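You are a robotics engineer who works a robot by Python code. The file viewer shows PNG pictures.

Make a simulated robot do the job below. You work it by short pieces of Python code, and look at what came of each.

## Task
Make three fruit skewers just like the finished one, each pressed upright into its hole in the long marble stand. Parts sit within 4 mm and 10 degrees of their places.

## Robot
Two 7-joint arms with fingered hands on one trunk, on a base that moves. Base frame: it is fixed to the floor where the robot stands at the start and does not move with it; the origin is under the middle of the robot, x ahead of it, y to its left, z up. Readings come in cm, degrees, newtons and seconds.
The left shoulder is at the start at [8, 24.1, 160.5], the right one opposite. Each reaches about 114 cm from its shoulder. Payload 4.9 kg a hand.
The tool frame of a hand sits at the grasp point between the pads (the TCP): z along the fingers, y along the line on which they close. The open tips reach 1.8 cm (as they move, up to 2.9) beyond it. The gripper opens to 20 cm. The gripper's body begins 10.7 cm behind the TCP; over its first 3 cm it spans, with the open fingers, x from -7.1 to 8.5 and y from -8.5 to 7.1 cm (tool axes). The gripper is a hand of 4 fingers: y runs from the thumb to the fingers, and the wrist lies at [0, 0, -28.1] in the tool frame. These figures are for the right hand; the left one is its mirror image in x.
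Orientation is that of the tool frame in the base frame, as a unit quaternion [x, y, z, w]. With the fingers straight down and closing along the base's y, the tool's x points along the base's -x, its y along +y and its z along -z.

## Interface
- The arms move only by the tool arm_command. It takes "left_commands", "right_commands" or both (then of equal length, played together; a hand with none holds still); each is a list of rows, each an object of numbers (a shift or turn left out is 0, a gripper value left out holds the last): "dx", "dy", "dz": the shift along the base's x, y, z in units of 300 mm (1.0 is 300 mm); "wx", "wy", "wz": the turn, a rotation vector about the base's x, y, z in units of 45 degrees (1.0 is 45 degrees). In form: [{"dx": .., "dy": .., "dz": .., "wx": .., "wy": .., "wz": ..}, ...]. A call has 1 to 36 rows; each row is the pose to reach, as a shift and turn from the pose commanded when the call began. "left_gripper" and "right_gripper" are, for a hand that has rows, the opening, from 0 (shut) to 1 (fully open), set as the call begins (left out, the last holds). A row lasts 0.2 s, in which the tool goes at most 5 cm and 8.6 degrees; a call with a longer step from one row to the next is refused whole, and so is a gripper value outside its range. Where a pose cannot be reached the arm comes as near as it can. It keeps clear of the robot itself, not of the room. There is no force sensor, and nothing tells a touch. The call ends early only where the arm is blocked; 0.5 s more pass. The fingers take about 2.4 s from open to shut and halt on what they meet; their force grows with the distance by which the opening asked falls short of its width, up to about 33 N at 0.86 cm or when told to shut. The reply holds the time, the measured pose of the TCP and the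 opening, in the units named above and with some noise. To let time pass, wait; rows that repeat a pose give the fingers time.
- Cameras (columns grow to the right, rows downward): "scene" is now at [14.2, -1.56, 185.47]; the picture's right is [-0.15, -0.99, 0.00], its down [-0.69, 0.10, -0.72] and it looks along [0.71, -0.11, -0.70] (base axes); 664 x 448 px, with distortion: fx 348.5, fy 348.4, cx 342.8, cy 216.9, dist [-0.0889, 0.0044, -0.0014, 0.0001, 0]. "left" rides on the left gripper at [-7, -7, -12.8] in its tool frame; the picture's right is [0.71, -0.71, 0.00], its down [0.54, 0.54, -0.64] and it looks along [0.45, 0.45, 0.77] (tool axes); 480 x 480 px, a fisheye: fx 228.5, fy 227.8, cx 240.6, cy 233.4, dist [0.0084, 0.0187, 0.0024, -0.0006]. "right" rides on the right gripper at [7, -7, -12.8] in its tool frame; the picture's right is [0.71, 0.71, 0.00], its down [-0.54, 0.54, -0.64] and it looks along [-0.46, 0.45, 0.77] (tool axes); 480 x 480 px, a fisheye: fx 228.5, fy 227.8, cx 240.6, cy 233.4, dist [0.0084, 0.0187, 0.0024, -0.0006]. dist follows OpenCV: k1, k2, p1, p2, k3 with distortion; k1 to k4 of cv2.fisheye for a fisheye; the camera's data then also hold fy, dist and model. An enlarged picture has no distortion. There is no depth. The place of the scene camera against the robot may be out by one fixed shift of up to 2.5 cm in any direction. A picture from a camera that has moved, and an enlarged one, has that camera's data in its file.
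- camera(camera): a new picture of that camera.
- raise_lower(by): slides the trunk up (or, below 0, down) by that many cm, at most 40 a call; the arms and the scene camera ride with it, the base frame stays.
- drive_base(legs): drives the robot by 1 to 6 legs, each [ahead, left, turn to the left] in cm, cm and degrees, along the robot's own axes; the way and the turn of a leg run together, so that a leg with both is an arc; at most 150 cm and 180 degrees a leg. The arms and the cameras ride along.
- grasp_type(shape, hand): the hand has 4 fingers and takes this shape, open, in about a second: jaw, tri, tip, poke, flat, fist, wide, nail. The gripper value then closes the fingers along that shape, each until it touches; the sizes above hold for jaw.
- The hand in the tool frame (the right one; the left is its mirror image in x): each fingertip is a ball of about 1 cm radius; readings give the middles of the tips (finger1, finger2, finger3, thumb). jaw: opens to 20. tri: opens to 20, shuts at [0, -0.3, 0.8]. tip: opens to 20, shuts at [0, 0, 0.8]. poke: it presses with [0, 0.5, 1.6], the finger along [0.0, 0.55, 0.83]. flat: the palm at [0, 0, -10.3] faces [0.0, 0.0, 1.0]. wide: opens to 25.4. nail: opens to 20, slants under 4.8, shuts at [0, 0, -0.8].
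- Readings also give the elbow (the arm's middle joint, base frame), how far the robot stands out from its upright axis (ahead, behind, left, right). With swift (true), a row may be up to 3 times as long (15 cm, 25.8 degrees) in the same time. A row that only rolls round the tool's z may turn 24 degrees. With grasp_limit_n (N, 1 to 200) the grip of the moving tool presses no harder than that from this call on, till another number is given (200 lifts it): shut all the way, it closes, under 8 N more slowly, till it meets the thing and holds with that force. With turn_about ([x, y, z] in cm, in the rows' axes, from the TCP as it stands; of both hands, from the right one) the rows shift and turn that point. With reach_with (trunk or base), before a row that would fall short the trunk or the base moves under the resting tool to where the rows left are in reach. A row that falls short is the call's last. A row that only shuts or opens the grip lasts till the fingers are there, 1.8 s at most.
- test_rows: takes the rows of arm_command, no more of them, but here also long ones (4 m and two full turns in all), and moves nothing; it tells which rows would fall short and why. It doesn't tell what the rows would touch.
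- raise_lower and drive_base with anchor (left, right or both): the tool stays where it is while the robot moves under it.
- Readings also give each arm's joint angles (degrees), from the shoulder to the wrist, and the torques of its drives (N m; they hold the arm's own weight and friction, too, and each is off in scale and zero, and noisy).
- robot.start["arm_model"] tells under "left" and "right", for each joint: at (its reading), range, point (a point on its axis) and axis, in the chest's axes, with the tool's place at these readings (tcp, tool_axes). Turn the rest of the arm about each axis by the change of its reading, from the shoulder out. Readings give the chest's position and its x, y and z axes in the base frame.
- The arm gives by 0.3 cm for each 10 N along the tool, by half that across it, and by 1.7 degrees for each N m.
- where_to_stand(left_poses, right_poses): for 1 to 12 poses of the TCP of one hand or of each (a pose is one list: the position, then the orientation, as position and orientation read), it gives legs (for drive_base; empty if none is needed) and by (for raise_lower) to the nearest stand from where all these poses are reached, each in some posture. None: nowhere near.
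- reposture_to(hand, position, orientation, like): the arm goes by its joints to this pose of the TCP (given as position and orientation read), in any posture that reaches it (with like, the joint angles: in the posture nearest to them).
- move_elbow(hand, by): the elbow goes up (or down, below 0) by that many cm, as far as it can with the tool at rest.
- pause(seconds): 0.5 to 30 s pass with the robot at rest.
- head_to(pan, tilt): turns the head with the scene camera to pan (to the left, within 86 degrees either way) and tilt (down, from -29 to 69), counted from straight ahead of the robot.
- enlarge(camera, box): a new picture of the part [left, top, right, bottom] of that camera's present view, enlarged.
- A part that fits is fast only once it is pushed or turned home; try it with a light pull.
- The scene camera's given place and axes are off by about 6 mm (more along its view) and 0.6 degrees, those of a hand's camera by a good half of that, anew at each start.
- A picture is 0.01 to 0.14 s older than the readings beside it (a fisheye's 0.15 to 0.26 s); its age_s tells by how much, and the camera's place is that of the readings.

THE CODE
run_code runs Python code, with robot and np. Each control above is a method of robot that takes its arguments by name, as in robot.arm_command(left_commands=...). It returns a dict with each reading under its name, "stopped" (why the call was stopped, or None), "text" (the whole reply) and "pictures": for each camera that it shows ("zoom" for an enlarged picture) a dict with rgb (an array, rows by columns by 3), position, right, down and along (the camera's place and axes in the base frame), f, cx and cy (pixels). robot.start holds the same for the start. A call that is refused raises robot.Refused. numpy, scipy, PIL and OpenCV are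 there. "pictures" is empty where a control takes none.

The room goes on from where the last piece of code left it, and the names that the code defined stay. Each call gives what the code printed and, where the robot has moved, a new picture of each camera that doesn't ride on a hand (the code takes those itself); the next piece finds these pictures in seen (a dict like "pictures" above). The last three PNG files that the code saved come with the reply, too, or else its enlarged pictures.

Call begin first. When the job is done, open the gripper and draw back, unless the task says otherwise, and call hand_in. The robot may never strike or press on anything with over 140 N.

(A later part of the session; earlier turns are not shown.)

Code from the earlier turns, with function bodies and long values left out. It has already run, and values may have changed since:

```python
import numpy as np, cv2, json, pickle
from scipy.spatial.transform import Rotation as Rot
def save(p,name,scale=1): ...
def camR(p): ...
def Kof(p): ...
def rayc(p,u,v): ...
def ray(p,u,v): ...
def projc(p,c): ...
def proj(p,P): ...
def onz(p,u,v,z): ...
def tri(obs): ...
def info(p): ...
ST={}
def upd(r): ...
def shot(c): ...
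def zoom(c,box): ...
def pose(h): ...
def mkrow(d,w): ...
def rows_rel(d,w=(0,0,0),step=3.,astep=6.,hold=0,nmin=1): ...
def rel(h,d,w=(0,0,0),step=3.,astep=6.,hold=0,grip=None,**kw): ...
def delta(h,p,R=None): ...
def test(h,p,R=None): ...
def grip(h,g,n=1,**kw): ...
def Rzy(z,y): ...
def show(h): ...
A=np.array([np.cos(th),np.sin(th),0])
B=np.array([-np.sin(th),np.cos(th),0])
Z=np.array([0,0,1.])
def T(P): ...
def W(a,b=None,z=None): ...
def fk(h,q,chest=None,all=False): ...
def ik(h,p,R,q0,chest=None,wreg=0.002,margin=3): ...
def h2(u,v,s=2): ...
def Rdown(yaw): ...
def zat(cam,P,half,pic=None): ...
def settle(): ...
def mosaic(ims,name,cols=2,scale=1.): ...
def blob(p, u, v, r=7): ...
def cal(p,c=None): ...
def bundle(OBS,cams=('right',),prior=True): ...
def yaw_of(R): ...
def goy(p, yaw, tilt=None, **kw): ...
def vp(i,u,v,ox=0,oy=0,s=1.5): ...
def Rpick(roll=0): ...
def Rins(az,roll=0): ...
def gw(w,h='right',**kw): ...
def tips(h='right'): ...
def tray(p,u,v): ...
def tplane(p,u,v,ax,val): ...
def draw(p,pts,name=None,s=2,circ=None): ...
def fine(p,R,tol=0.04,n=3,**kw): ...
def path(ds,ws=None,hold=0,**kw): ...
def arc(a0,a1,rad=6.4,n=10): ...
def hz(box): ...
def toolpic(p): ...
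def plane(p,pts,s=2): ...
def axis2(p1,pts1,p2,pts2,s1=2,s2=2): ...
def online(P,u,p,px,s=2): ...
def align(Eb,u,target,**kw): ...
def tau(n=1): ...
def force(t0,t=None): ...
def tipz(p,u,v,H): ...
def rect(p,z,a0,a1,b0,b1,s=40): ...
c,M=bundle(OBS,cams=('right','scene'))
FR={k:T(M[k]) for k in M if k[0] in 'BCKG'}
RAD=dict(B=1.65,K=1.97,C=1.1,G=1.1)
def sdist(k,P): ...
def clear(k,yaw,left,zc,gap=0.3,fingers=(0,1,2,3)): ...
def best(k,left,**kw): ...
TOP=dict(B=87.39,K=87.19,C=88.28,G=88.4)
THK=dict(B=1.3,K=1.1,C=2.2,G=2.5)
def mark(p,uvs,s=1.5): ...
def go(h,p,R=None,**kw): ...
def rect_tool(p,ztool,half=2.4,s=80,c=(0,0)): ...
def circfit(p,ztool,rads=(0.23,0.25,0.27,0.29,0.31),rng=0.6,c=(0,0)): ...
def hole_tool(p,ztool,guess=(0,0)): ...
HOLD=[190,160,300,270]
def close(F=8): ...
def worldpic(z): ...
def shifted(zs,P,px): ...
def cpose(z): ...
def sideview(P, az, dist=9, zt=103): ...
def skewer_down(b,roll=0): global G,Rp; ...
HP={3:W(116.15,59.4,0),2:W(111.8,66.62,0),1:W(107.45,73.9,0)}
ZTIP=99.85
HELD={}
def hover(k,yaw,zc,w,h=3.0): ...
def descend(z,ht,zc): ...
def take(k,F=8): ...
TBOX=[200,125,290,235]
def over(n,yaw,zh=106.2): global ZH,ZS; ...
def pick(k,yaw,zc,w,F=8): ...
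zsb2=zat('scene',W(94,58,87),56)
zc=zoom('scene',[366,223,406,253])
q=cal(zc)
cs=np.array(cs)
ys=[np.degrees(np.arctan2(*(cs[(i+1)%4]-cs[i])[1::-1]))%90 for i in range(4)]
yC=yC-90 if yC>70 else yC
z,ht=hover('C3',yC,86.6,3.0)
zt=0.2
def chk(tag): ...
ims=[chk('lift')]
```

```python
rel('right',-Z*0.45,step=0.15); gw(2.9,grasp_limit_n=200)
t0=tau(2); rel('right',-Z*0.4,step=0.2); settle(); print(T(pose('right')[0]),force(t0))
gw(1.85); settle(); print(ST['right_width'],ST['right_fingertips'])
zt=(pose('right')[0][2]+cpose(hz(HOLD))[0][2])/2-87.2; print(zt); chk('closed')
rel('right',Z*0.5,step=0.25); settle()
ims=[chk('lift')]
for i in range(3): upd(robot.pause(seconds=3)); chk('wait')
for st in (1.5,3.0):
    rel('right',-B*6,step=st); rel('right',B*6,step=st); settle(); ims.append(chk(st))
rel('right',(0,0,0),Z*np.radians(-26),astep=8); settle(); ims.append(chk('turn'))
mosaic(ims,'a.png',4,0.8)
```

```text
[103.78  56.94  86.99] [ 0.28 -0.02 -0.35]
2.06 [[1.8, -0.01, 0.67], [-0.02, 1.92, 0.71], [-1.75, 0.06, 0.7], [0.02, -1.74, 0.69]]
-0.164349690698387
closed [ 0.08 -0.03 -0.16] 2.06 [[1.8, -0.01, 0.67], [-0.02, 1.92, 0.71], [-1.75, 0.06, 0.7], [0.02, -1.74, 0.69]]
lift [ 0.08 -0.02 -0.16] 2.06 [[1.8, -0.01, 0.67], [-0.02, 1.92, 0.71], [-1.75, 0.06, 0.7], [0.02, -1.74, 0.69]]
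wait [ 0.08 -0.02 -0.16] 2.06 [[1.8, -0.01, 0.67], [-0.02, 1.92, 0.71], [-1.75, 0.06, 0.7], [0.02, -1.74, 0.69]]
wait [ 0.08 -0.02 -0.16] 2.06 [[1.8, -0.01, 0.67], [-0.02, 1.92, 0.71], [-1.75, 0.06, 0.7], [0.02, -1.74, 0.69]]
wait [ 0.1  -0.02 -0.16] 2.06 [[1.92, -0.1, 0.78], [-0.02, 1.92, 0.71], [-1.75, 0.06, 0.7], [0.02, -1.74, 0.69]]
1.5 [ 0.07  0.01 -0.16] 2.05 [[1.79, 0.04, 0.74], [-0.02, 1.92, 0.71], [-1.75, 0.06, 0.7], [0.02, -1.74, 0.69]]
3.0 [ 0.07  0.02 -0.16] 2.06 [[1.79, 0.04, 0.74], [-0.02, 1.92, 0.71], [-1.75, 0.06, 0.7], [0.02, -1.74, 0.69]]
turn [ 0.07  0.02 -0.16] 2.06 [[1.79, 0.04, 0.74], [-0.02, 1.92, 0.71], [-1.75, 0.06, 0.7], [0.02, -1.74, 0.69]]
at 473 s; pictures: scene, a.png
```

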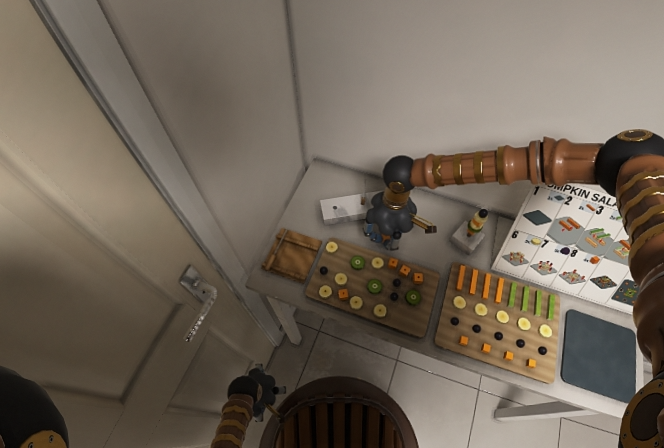

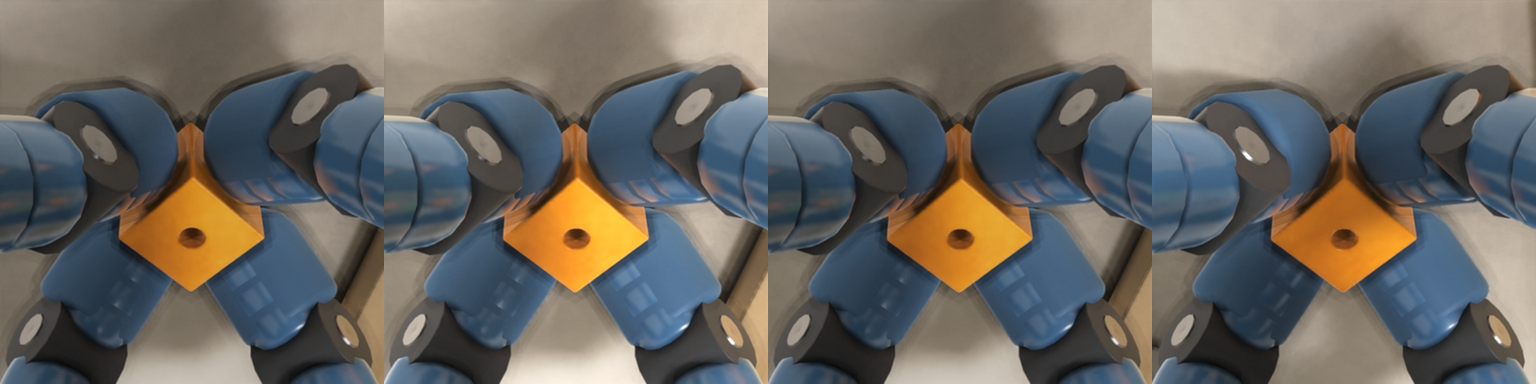

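```python
TOP['C']=88.28
HELD.update(k='C3',ztop=-0.16,zbot=2.04)
def held_ok():
    if ST['right_width']<0.75*HELD['w']: raise RuntimeError('lost it')
def over(n,yaw,zh=106.2,step=1.6):
    global ZH,ZS
    HELD['w']=ST['right_width']
    p0=T(pose('right')[0]); y0=yaw_of(pose('right')[1]); tb=T(HP[n]); kw=dict(step=step,astep=5)
    if p0[0]<100:
        go('right',W(max(p0[0],97),(p0[1]+2*tb[1])/3,max(p0[2],94)),Rdown((y0+yaw)/2),**kw); held_ok()
        go('right',W(min(tb[0]-9,103),tb[1]-2,98),Rdown(yaw),**kw); held_ok()
    p0=T(pose('right')[0]); go('right',W(p0[0],p0[1],zh+1.5),Rdown(yaw),**kw); held_ok()
    go('right',HP[n]+Z*(zh+1.8),Rdown(yaw),**kw); settle(); go('right',HP[n]+Z*zh,Rdown(yaw),step=0.7); settle()
    look(n,yaw)
def look(n,yaw):
    global ZH,ZS
    ZH=hz(TBOX); ZH['n']=n; p=(pose('right')[0]+cpose(ZH)[0])/2; R=cpose(ZH)[1]; ZH['tcp']=(p,R)
    wp=worldpic(ZH); m=[(proj(wp,HP[n]+Z*ZTIP),'red')]
    if HELD['k'][0]!='G':
        ht,b=hole_tool(ZH,HELD['ztop']); print('hole now',ht); HELD['ht']=ht; m.append((b,'cyan'))
    ZS=zat('scene',HP[n]+Z*101,18); save(mark(ZH,m,2),'b.png'); save(ZS,'c.png',1.5)
    print('over',n,T(p),'w',ST['right_width'],'tilt',np.degrees((R*Rdown(yaw).inv()).as_rotvec()),'expected tip px',(m[0][0]+.5)*2-.5)
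TBOX=[200,125,290,240]
over(2,31)
```

```text
hole now [ 0.05  0.02 -0.16]
over 2 [111.74  66.55 106.01] w 2.1 tilt [ 0.19  0.3  -0.27] expected tip px [459.59 536.86]
at 480 s; pictures: scene, b.png, c.png
```

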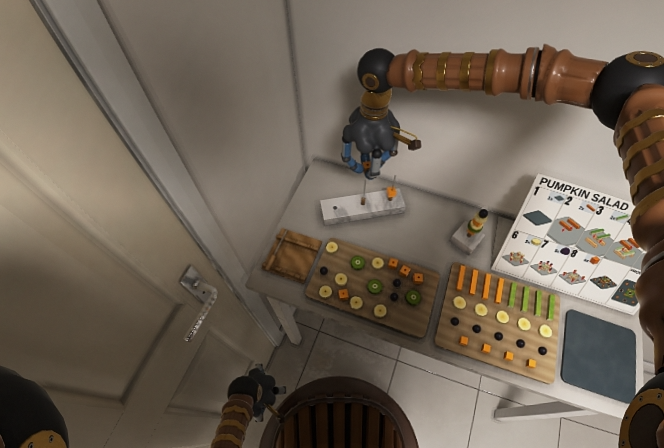

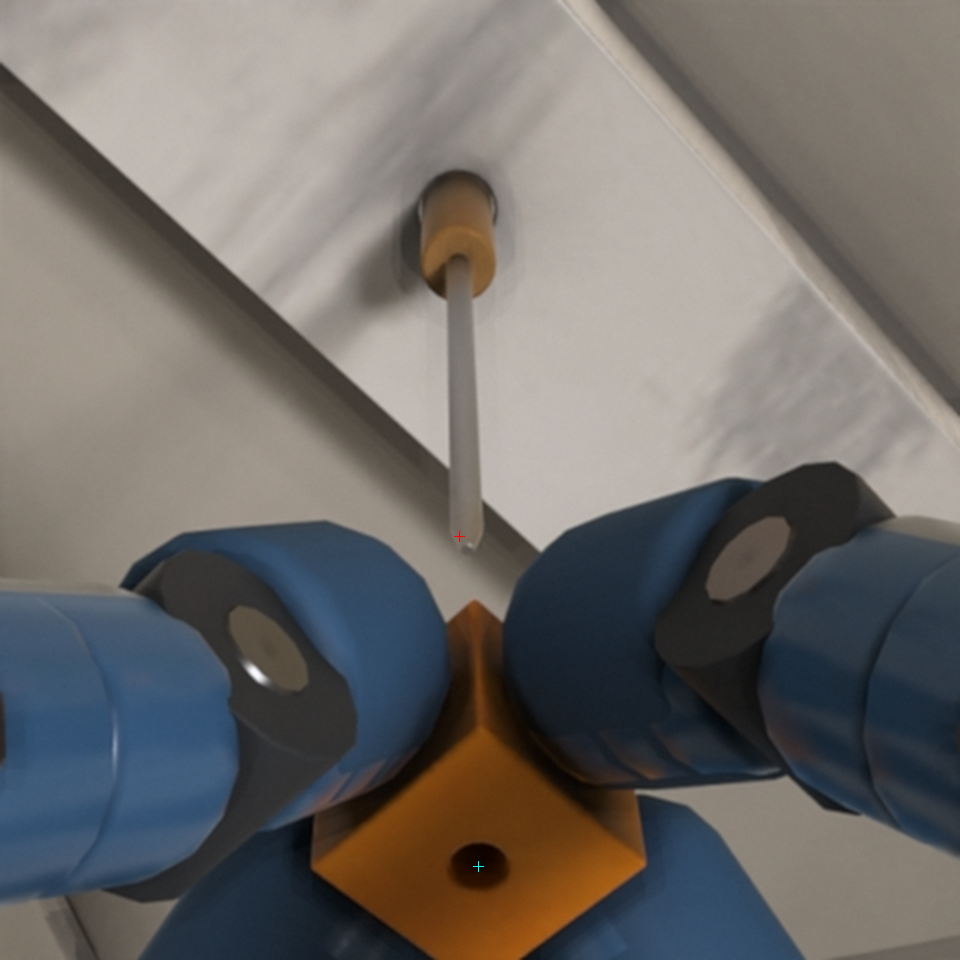

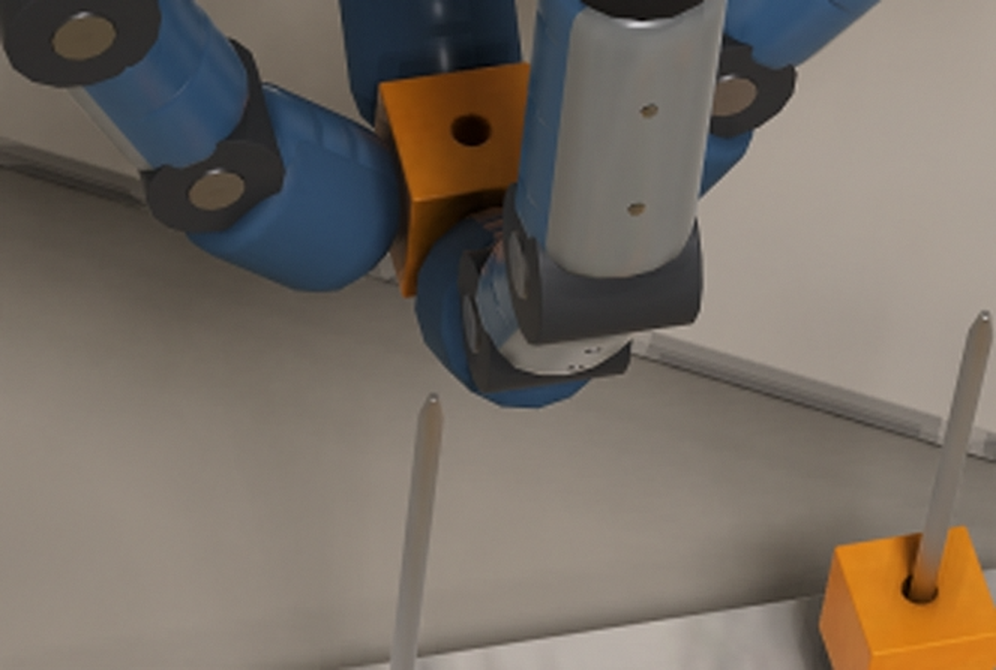

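```python
def offset(tp,st=None,sh=None):
    p,R=ZH['tcp']; wp=worldpic(ZH); Ph=p+R.apply(HELD['ht']); Pb=p+R.apply(np.r_[HELD['ht'][:2],HELD['zbot']])
    P1=onz(wp,*h2(*tp),ZTIP); d=P1-Pb; d[2]=0; print('by height',T(d))
    if st is not None:
        sc=shifted(ZS,Ph,h2(*sh,1.5)); P2,e=tri([(wp,*h2(*tp)),(sc,*h2(*st,1.5))]); d2=P2-Pb; d2[2]=0; print('by two views',T(d2),'z',P2[2].round(2),e)
        d=(d+2*d2)/3
    return d
def thread(d,zseat,Fs=5,wopen=None):
    p=ZH['tcp'][0]; z=p[2]; zb=HELD['zbot']
    def dn(dz,step):
        nonlocal z
        rel('right',-Z*dz,step=step); settle(); z-=dz
    dz=z-(ZTIP+zb+0.45); path([d*min(1,i/3)-Z*dz*i/6 for i in range(1,7)]); settle(); z-=dz
    t0=tau(2); ims=[hz(TBOX)]
    for s in (0.6,0.3,0.35):
        dn(s,0.15); F=force(t0)
        if F[2]>2.8:
            print('resistance at entry',z,F); ims.append(hz(TBOX)); mosaic(ims,'d.png',2,1.5); rel('right',Z*1.0,step=0.25); settle(); raise RuntimeError('missed')
    ims.append(hz(TBOX))
    while z-zb-zseat>0.55:
        dn(min(1.5,z-zb-zseat-0.5),0.4); F=force(t0)
        if F[2]>5: print('resistance on the way',z,F); mosaic(ims+[hz(TBOX)],'d.png',3,1); raise RuntimeError('stuck')
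    t0=tau(2)
    for i in range(8):
        dn(0.2,0.1); F=force(t0)
        if F[2]>Fs: break
    zz=(pose('right')[0][2]+cpose(hz(TBOX))[0][2])/2; print('seated: bottom at',round(zz-zb,2),'wanted',zseat,'F',F)
    ims.append(hz(TBOX)); rel('right',Z*0.15,step=0.15)
    gw(wopen or 2*RAD[HELD['k'][0]]+0.7,grasp_limit_n=200); rel('right',Z*(104-z),step=1.8); settle()
    ims.append(hz([180,80,310,230])); mosaic(ims,'d.png',4,0.8)
d=offset((467,545),(433,398),(471,130))
thread(d,90.57,Fs=8)
```

```text
by height [0.07 0.2  0.  ]
by two views [0.06 0.15 0.  ] z 99.97 [0.01 0.01]
seated: bottom at 90.66 wanted 90.57 F [ 0.18 -1.11 10.39]
at 509 s; pictures: scene, d.png
```

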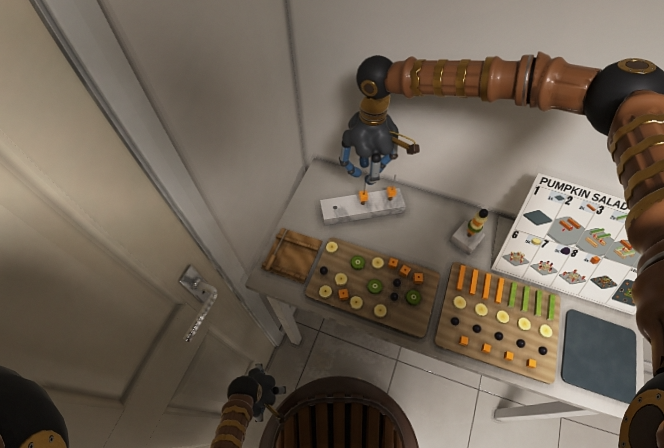

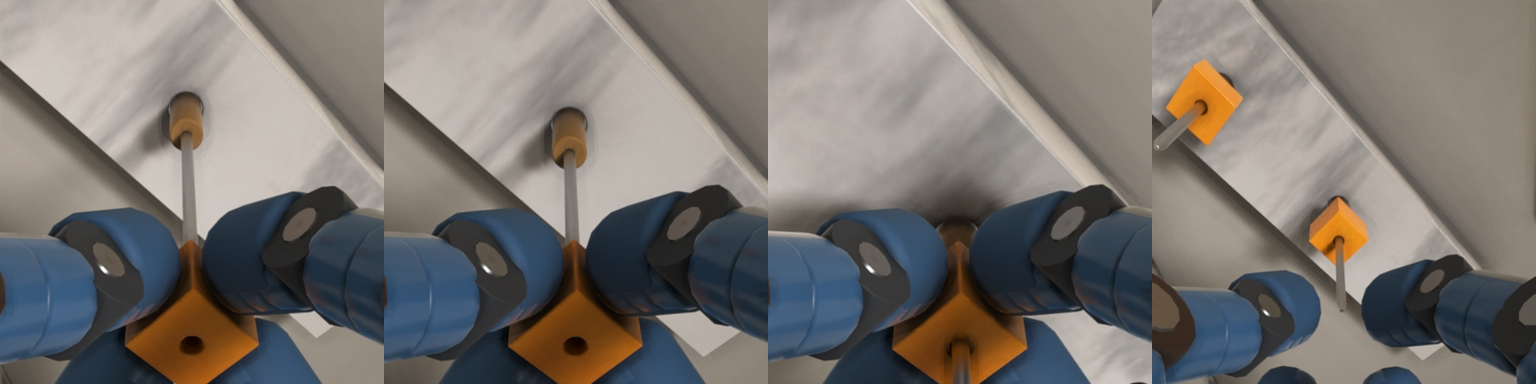

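```python
TILT=26
go('right',W(102,66,105),Rdown(50),grip=2.3/20,step=2)
goy(W(92,74,101),120,step=2.5)
G=W(88.6,84.5,87.3); Rp=Rpick(0); zt=Rp.as_matrix()[:,2]
go('right',W(89,79,96),Rp,step=2); go('right',G-0.8*zt+Z*5,Rp,step=1.5); go('right',G-0.8*zt+Z*3,Rp,step=1); settle(); show('right')
z1=hz([180,100,310,270]); save(z1,'a.png',2); zs=zat('scene',W(88,84,92),42); save(zs,'b.png',2)
```

```text
right p [114.13  45.23  91.04] y [-0.85 -0.42  0.31] z [-0.41  0.16 -0.9 ] w 2.22 q [-0.9, 67.2, -105.2, 60.1, 104.0, -69.7, -148.3] elbow [105.71, 8.33, 133.92]
at 519 s; pictures: scene, a.png, b.png
```

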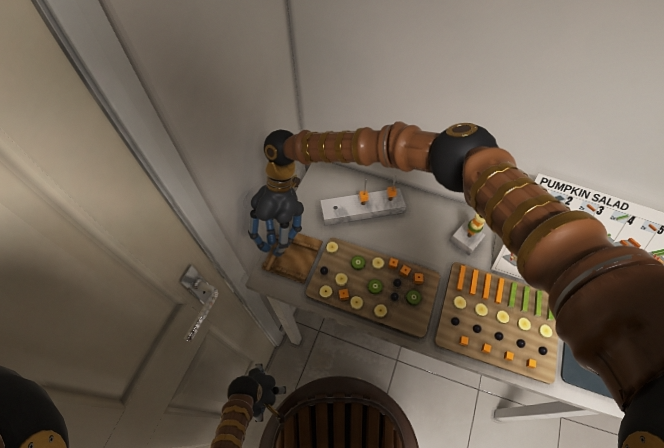

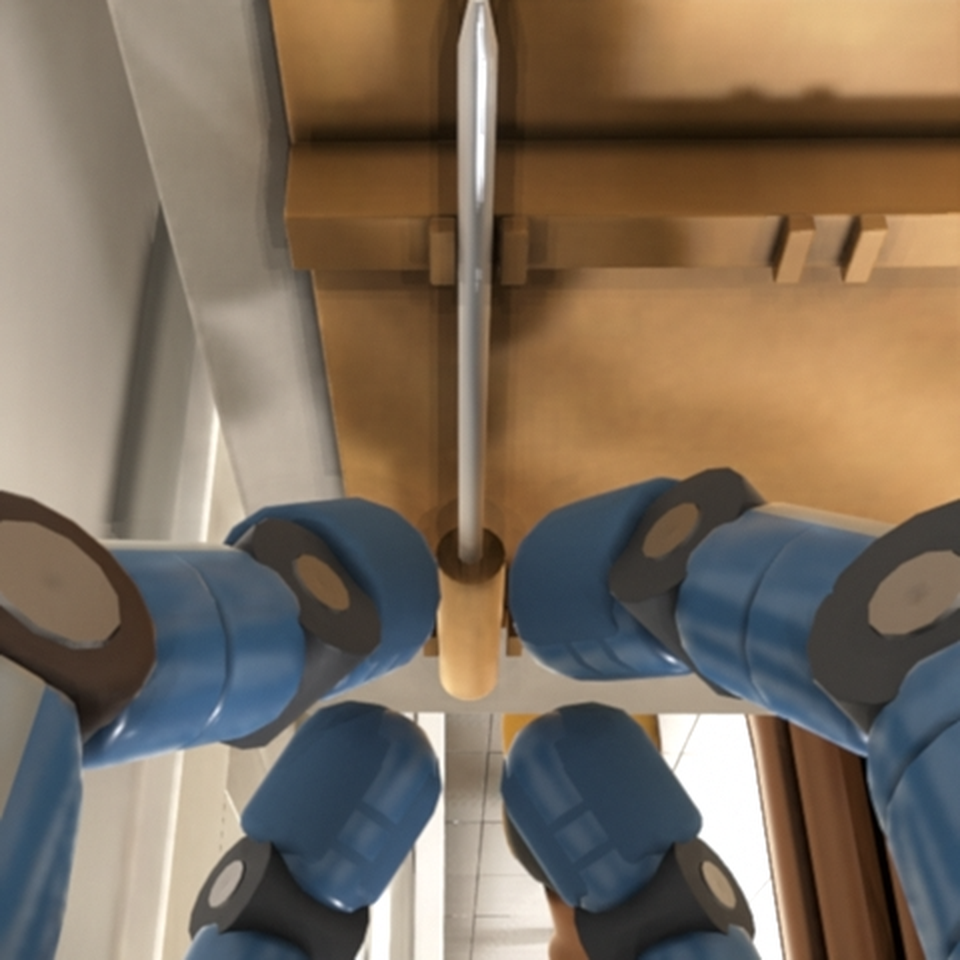

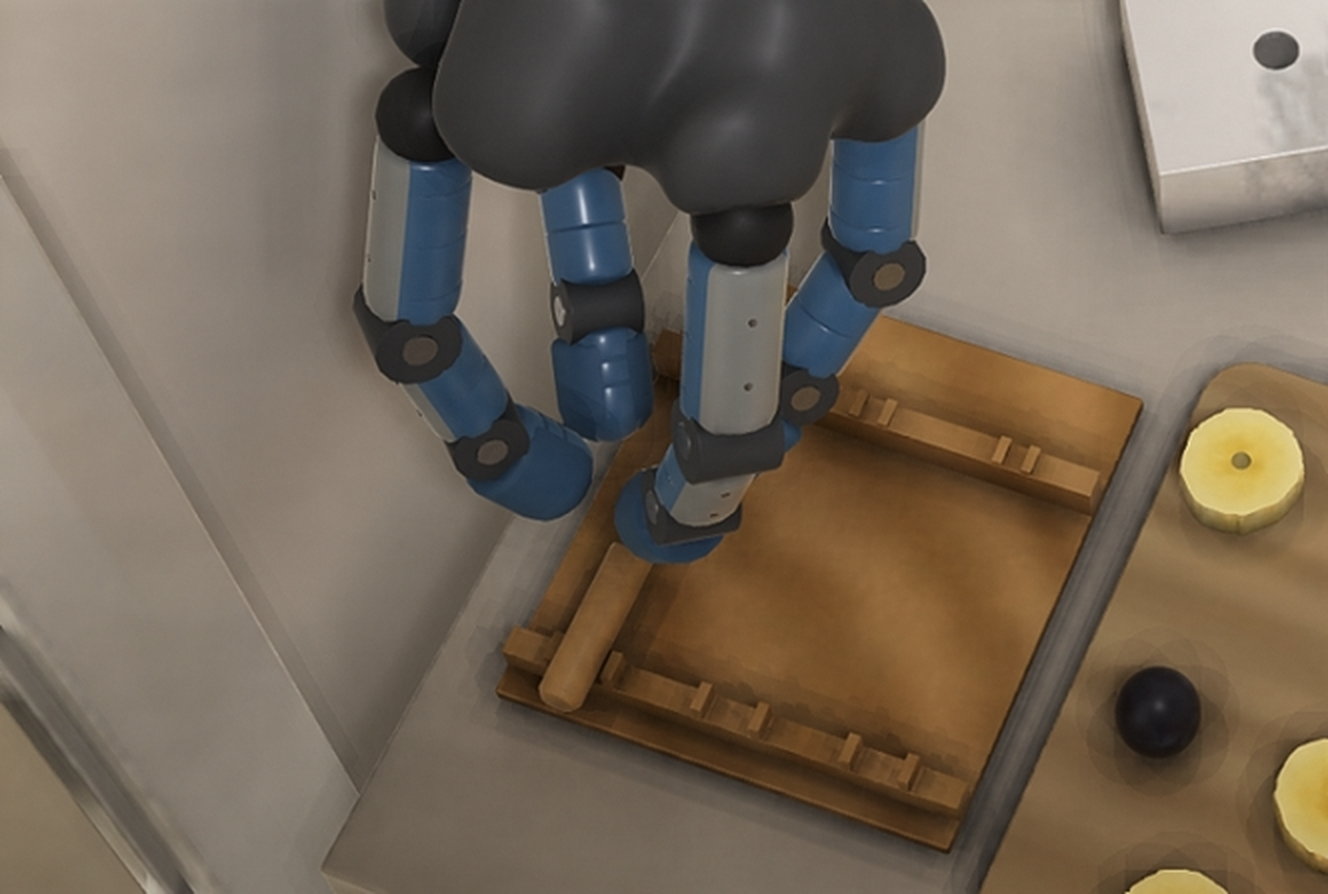

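```python
p=(pose('right')[0]+cpose(z1)[0])/2; R=cpose(z1)[1]; z1['tcp']=(p,R); wp=worldpic(z1)
Nn=onz(wp,*h2(470,557),87.0); Bl=onz(wp,*h2(475,300),87.0); print('neck',T(Nn),'blade',T(Bl),'rail',T(onz(wp,*h2(600,268),86.8)))
u=(Bl-Nn)/np.linalg.norm(Bl-Nn); G=Nn+u*1.8; G[2]=87.28; d=G-0.8*R.as_matrix()[:,2]-p; print(T(d))
dl=np.r_[d[:2],0]; path([dl*min(1,i/2)+Z*d[2]*0.6*i/5 for i in range(1,6)]); settle(); t0=tau(2); rel('right',Z*d[2]*0.4,step=0.3); settle(); print(T(tips()),force(t0))
z0=hz([190,140,300,270])
close(15)
z1=hz([190,140,300,270]); zs=zat('scene',G,26); mosaic([z0,z1],'a.png',2,1.4); save(zs,'b.png',1.5)
```

```text
neck [87.41 84.63 87.  ] blade [92.92 84.65 87.  ] rail [93.23 83.14 86.8 ]
[ 0.62  0.01 -3.05]
[[90.46 83.3  86.75]
 [87.84 83.09 88.09]
 [87.81 86.11 88.08]
 [90.47 86.06 86.76]] [-0.7   0.53  2.32]
closed 0.15 [[1.28, 0.12, 0.9], [0.05, 1.03, 0.83], [-0.86, -0.05, 0.73], [0.03, -1.17, 0.83]]
at 525 s; pictures: scene, a.png, b.png
```

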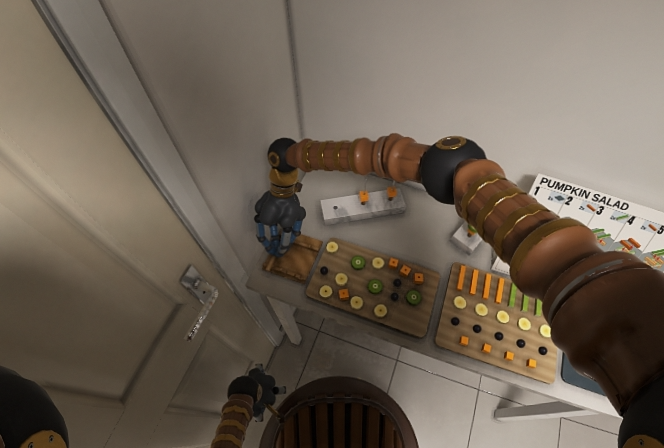

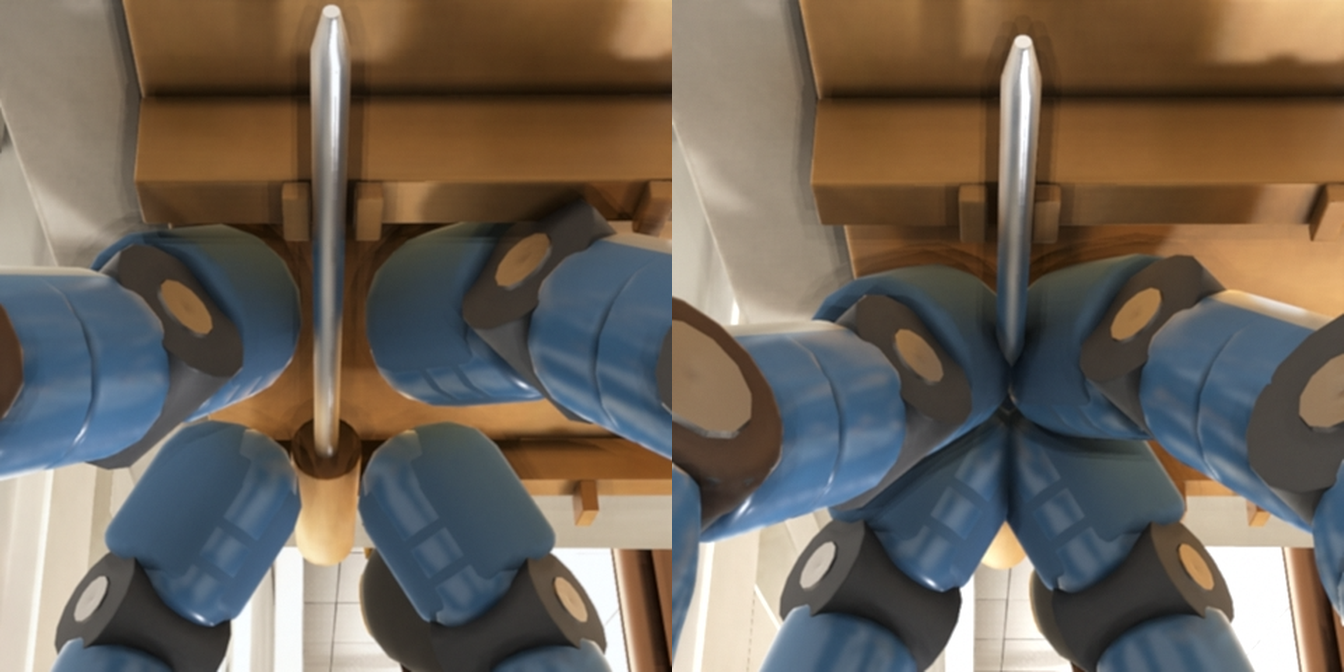

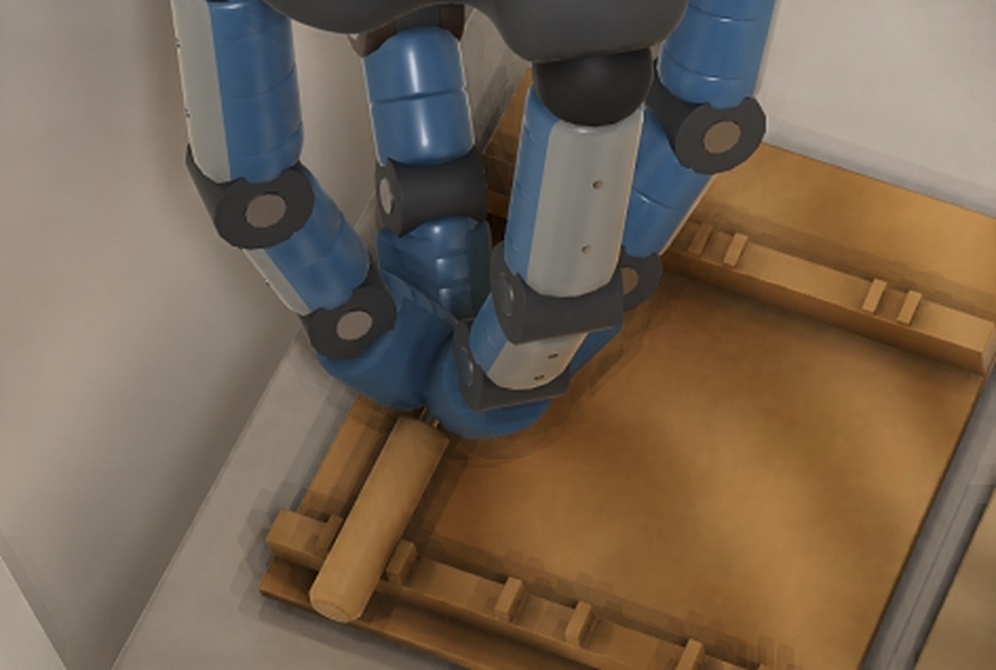

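```python
path(arc(5,32,rad=5.9,n=11)); settle(); settle(); print(ST['right_width'],ST['right_fingertips'])
z0=hz([170,130,320,310]); zs0=zat('scene',G+Z*2,28)
mosaic([z0,zs0],'a.png',2,1.2); print(T(tips().mean(0)))
```

```text
0.19 [[1.28, 0.12, 0.9], [0.05, 1.03, 0.83], [-0.92, -0.07, 0.73], [-0.03, -1.19, 1.03]]
[88.37 84.44 89.7 ]
at 528 s; pictures: scene, a.png
```

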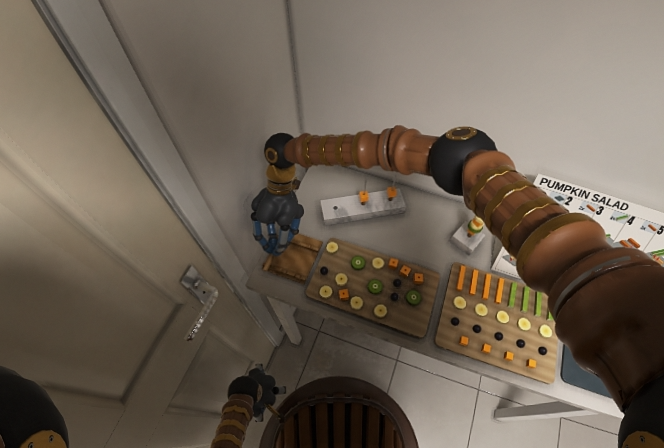

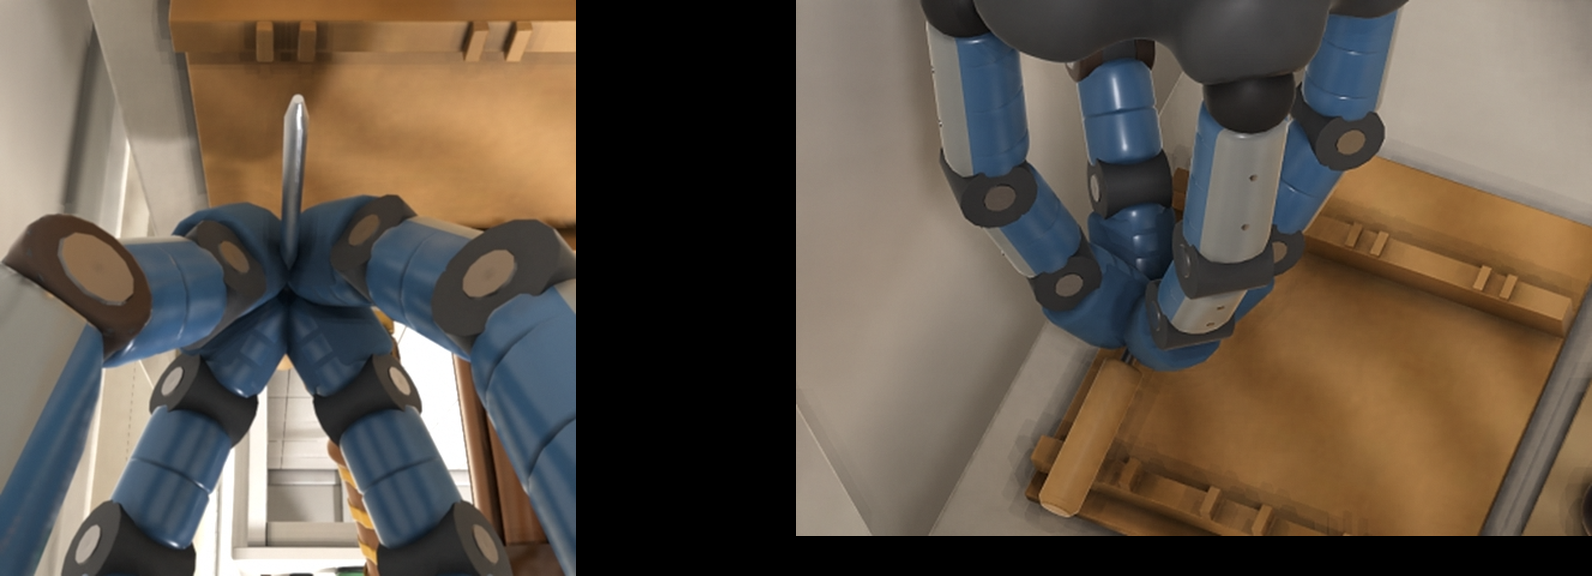

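```python
ims=[]
for i in range(3):
    upd(robot.pause(seconds=3)); print(ST['right_width'],ST['right_fingertips']); ims.append(hz([170,130,320,310]))
mosaic(ims,'a.png',3,1)
```

```text
0.24 [[1.28, 0.12, 0.9], [0.05, 1.03, 0.83], [-0.92, -0.07, 0.73], [0.02, -1.15, 0.87]]
0.26 [[1.16, -0.02, 0.89], [0.05, 1.03, 0.83], [-0.92, -0.07, 0.73], [0.02, -1.15, 0.87]]
0.26 [[1.16, -0.02, 0.89], [0.05, 1.03, 0.83], [-0.92, -0.07, 0.73], [0.02, -1.15, 0.87]]
at 537 s; pictures: scene, a.png
```

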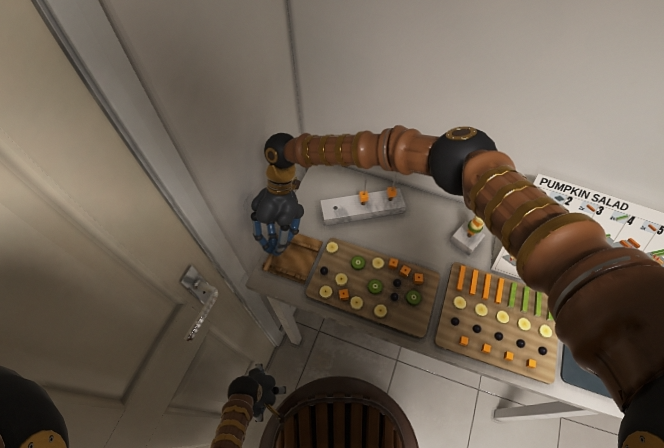

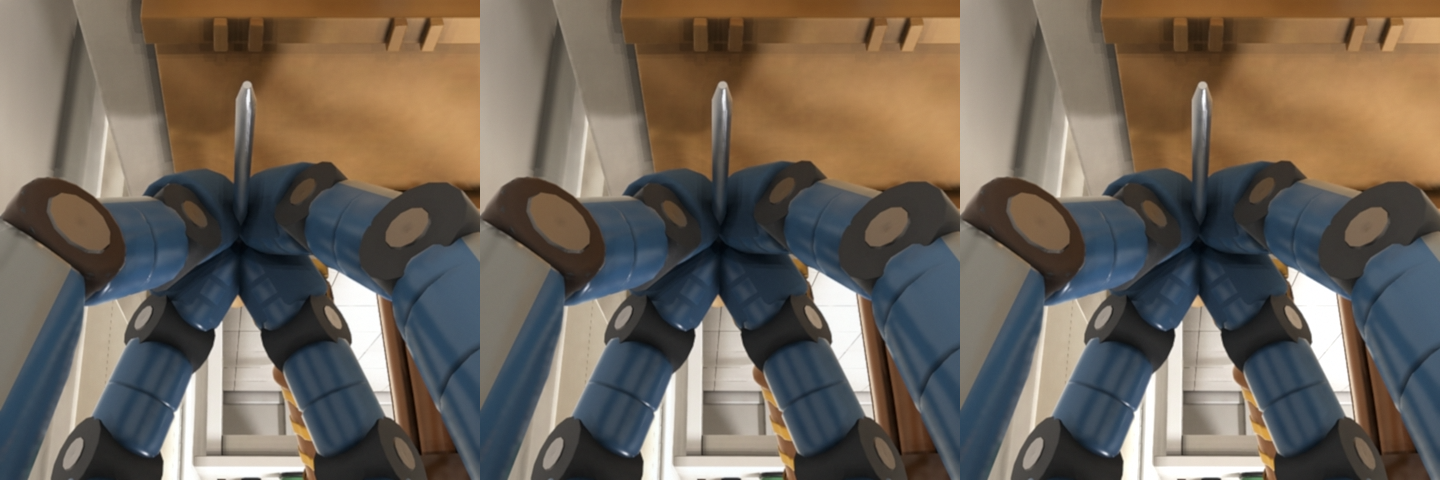

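```python
rel('right',W(0.5,-0.5,4),step=0.7)
R0=pose('right')[1]
go('right',W(96,74,100),R0,step=1.5)
Rs=Rot.from_rotvec(Z*np.radians(31))*Rot.from_rotvec(-B*np.radians(86))*R0
print(T(Rs.as_matrix()[:,2])); r=test('right',W(101,71,100),Rs); print(r['text'])
q2,e=ik('right',W(107,73.7,93),Rs,ST['right_joint angles']); P,TR,pts,ax=fk('right',q2,all=True); print(q2,e,T(pts[3]),T(pts[5]))
save(hz([170,130,320,310]),'a.png'); show('right')
```

```text
[ 0.74  0.45 -0.5 ]
every row is in reach
right fingertips at the last pose, as now bent (base frame): [[121.4, 27.4, 100.3], [120.6, 27.4, 99.0], [120.3, 28.7, 99.1], [121.1, 29.0, 100.3]]
[  20.58   68.19 -134.24   98.81  -10.71  -71.67 -103.87] 0.0017877907056198037 [ 98.79  31.46 133.04] [ 86.14  61.2  107.02]
right p [116.83  32.46  99.96] y [-0.85 -0.42  0.31] z [-0.41  0.17 -0.9 ] w 0.25 q [16.7, 75.4, -107.1, 77.8, 105.7, -74.5, -147.6] elbow [106.96, -5.19, 139.55]
at 541 s; pictures: scene, a.png
```

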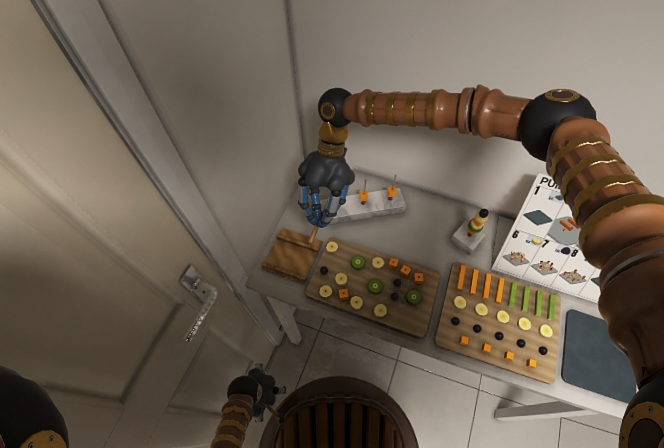

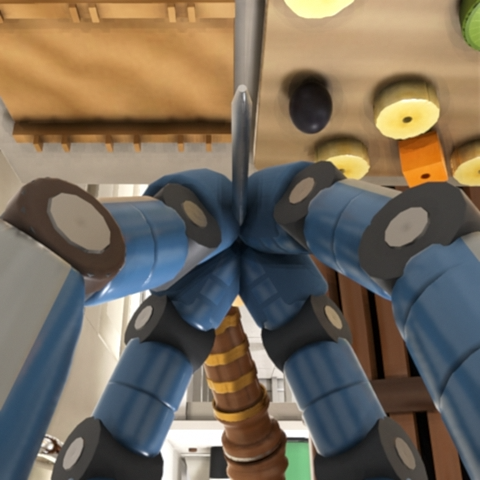

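```python
for ang,yw,pp in [(30,0,(98,74,101)),(60,-3,(100,74,100.5)),(86,-8,(103,74,99))]:
    Rs=Rot.from_rotvec(Z*np.radians(yw))*Rot.from_rotvec(-B*np.radians(ang))*R0
    go('right',W(*pp),Rs,step=1,astep=3); show('right')
    P,TR,pts,ax=fk('right',ST['right_joint angles'],all=True); print('wrist',T(pts[5]),'elbow',T(pts[3]))
settle()
z1=hz([135,130,345,350]); save(z1,'a.png',2); H1=M['H1'].copy()
zs=zat('scene',H1+Z*8-A*2,36); save(zs,'b.png',2)
```

```text
right p [118.38  31.86 101.1 ] y [-0.92 -0.39 -0.05] z [ 0.06 -0.03 -1.  ] w 0.31 q [14.2, 85.4, -116.2, 97.9, 76.6, -66.4, -116.0] elbow [108.9, -3.93, 147.54]
wrist [ 95.03  73.77 129.35] elbow [102.01  37.1  147.47]
right p [120.52  31.26 100.46] y [-0.83 -0.39 -0.4 ] z [ 0.51 -0.23 -0.83] w 0.31 q [3.5, 87.0, -126.2, 103.5, 50.0, -79.6, -85.9] elbow [109.94, 4.11, 147.85]
wrist [ 83.72  74.53 123.86] elbow [ 99.86  44.78 147.85]
right p [123.16  30.05  98.96] y [-0.66 -0.44 -0.61] z [ 0.75 -0.44 -0.5 ] w 0.31 q [-9.6, 80.5, -135.1, 91.8, 40.8, -97.9, -73.3] elbow [107.72, 13.52, 142.33]
wrist [ 78.2   77.34 113.01] elbow [ 94.49  53.05 142.43]
at 549 s; pictures: scene, a.png, b.png
```

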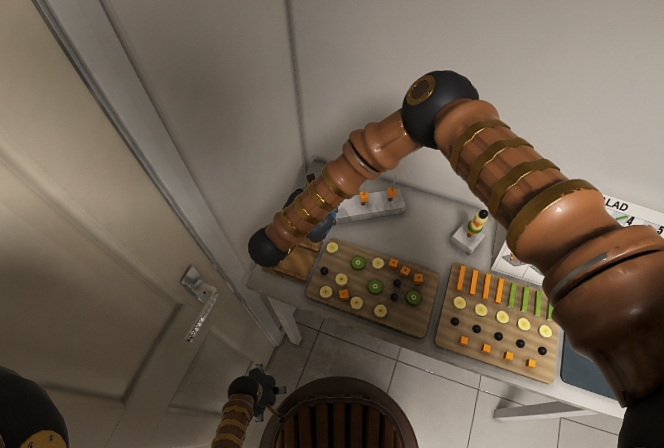

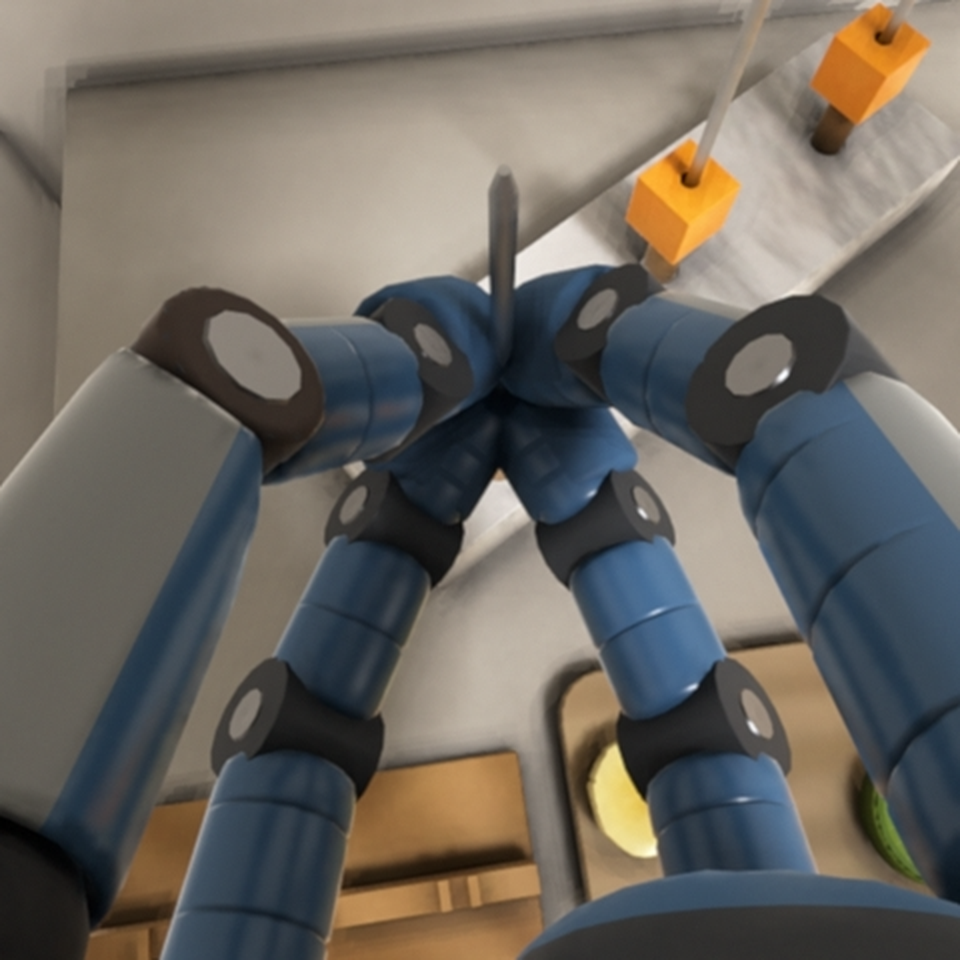

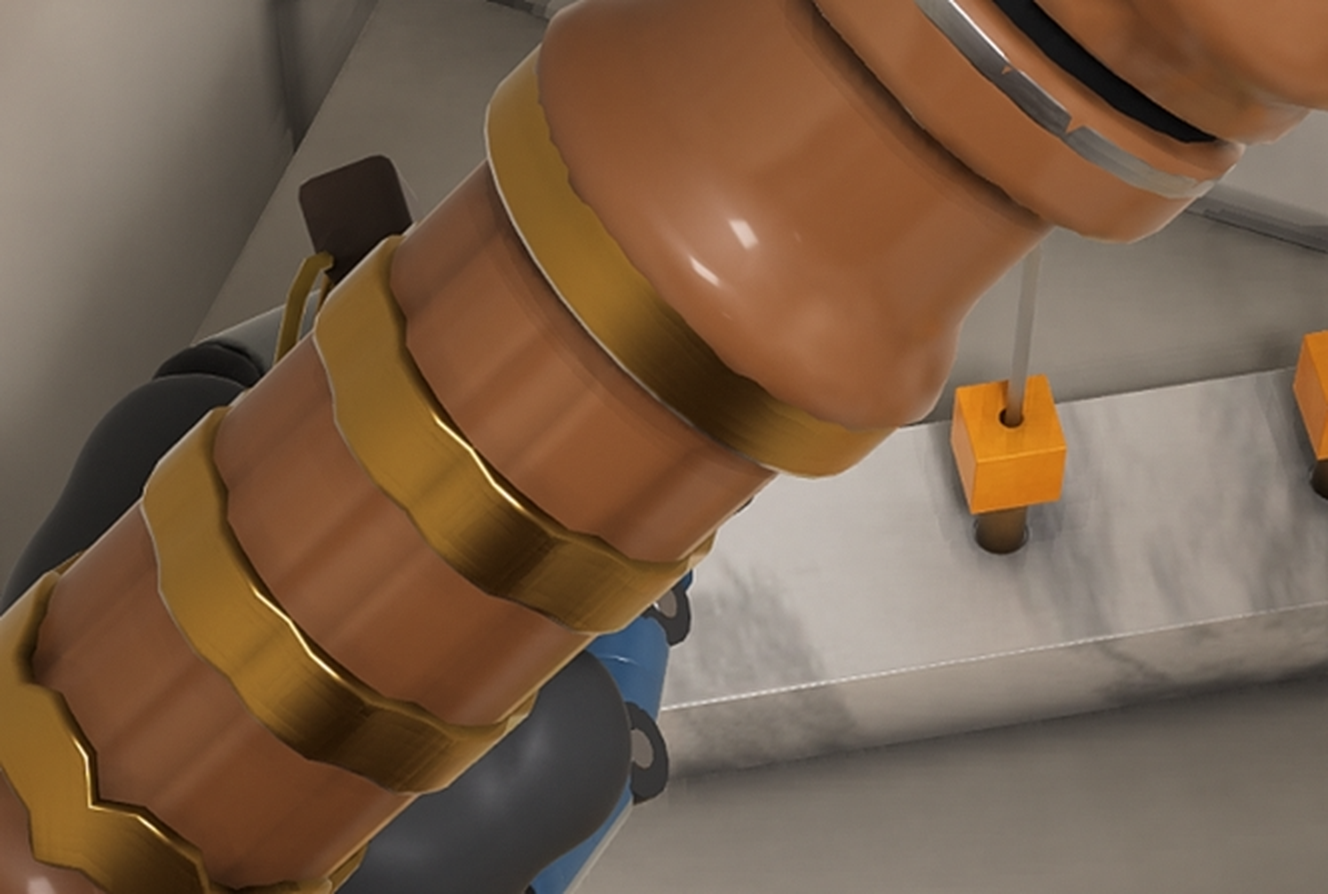

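```python
def Rside(yw,ang=86): return Rot.from_rotvec(Z*np.radians(yw))*Rot.from_rotvec(-B*np.radians(ang))*R0
print(test('right',W(101,70,98),Rside(85))['text'])
go('right',W(101,72,99),Rside(35),step=1,astep=4); go('right',W(101,70,98),Rside(85),step=1,astep=4); settle(); show('right')
z1=hz([190,150,300,260]); save(z1,'a.png',2)
zs=zat('scene',W(101,70,97),32); save(zs,'b.png',2)
```

```text
every row is in reach
right fingertips at the last pose, as now bent (base frame): [[121.2, 27.6, 98.3], [120.7, 27.0, 96.9], [119.5, 27.6, 97.1], [119.7, 28.4, 98.3]]
right p [119.81  26.83  97.92] y [ 0.47 -0.63 -0.62] z [ 0.39  0.78 -0.49] w 0.27 q [44.9, 75.6, -135.1, 104.1, -68.0, -11.9, -91.8] elbow [96.33, -24.07, 138.69]
at 556 s; pictures: scene, a.png, b.png
```

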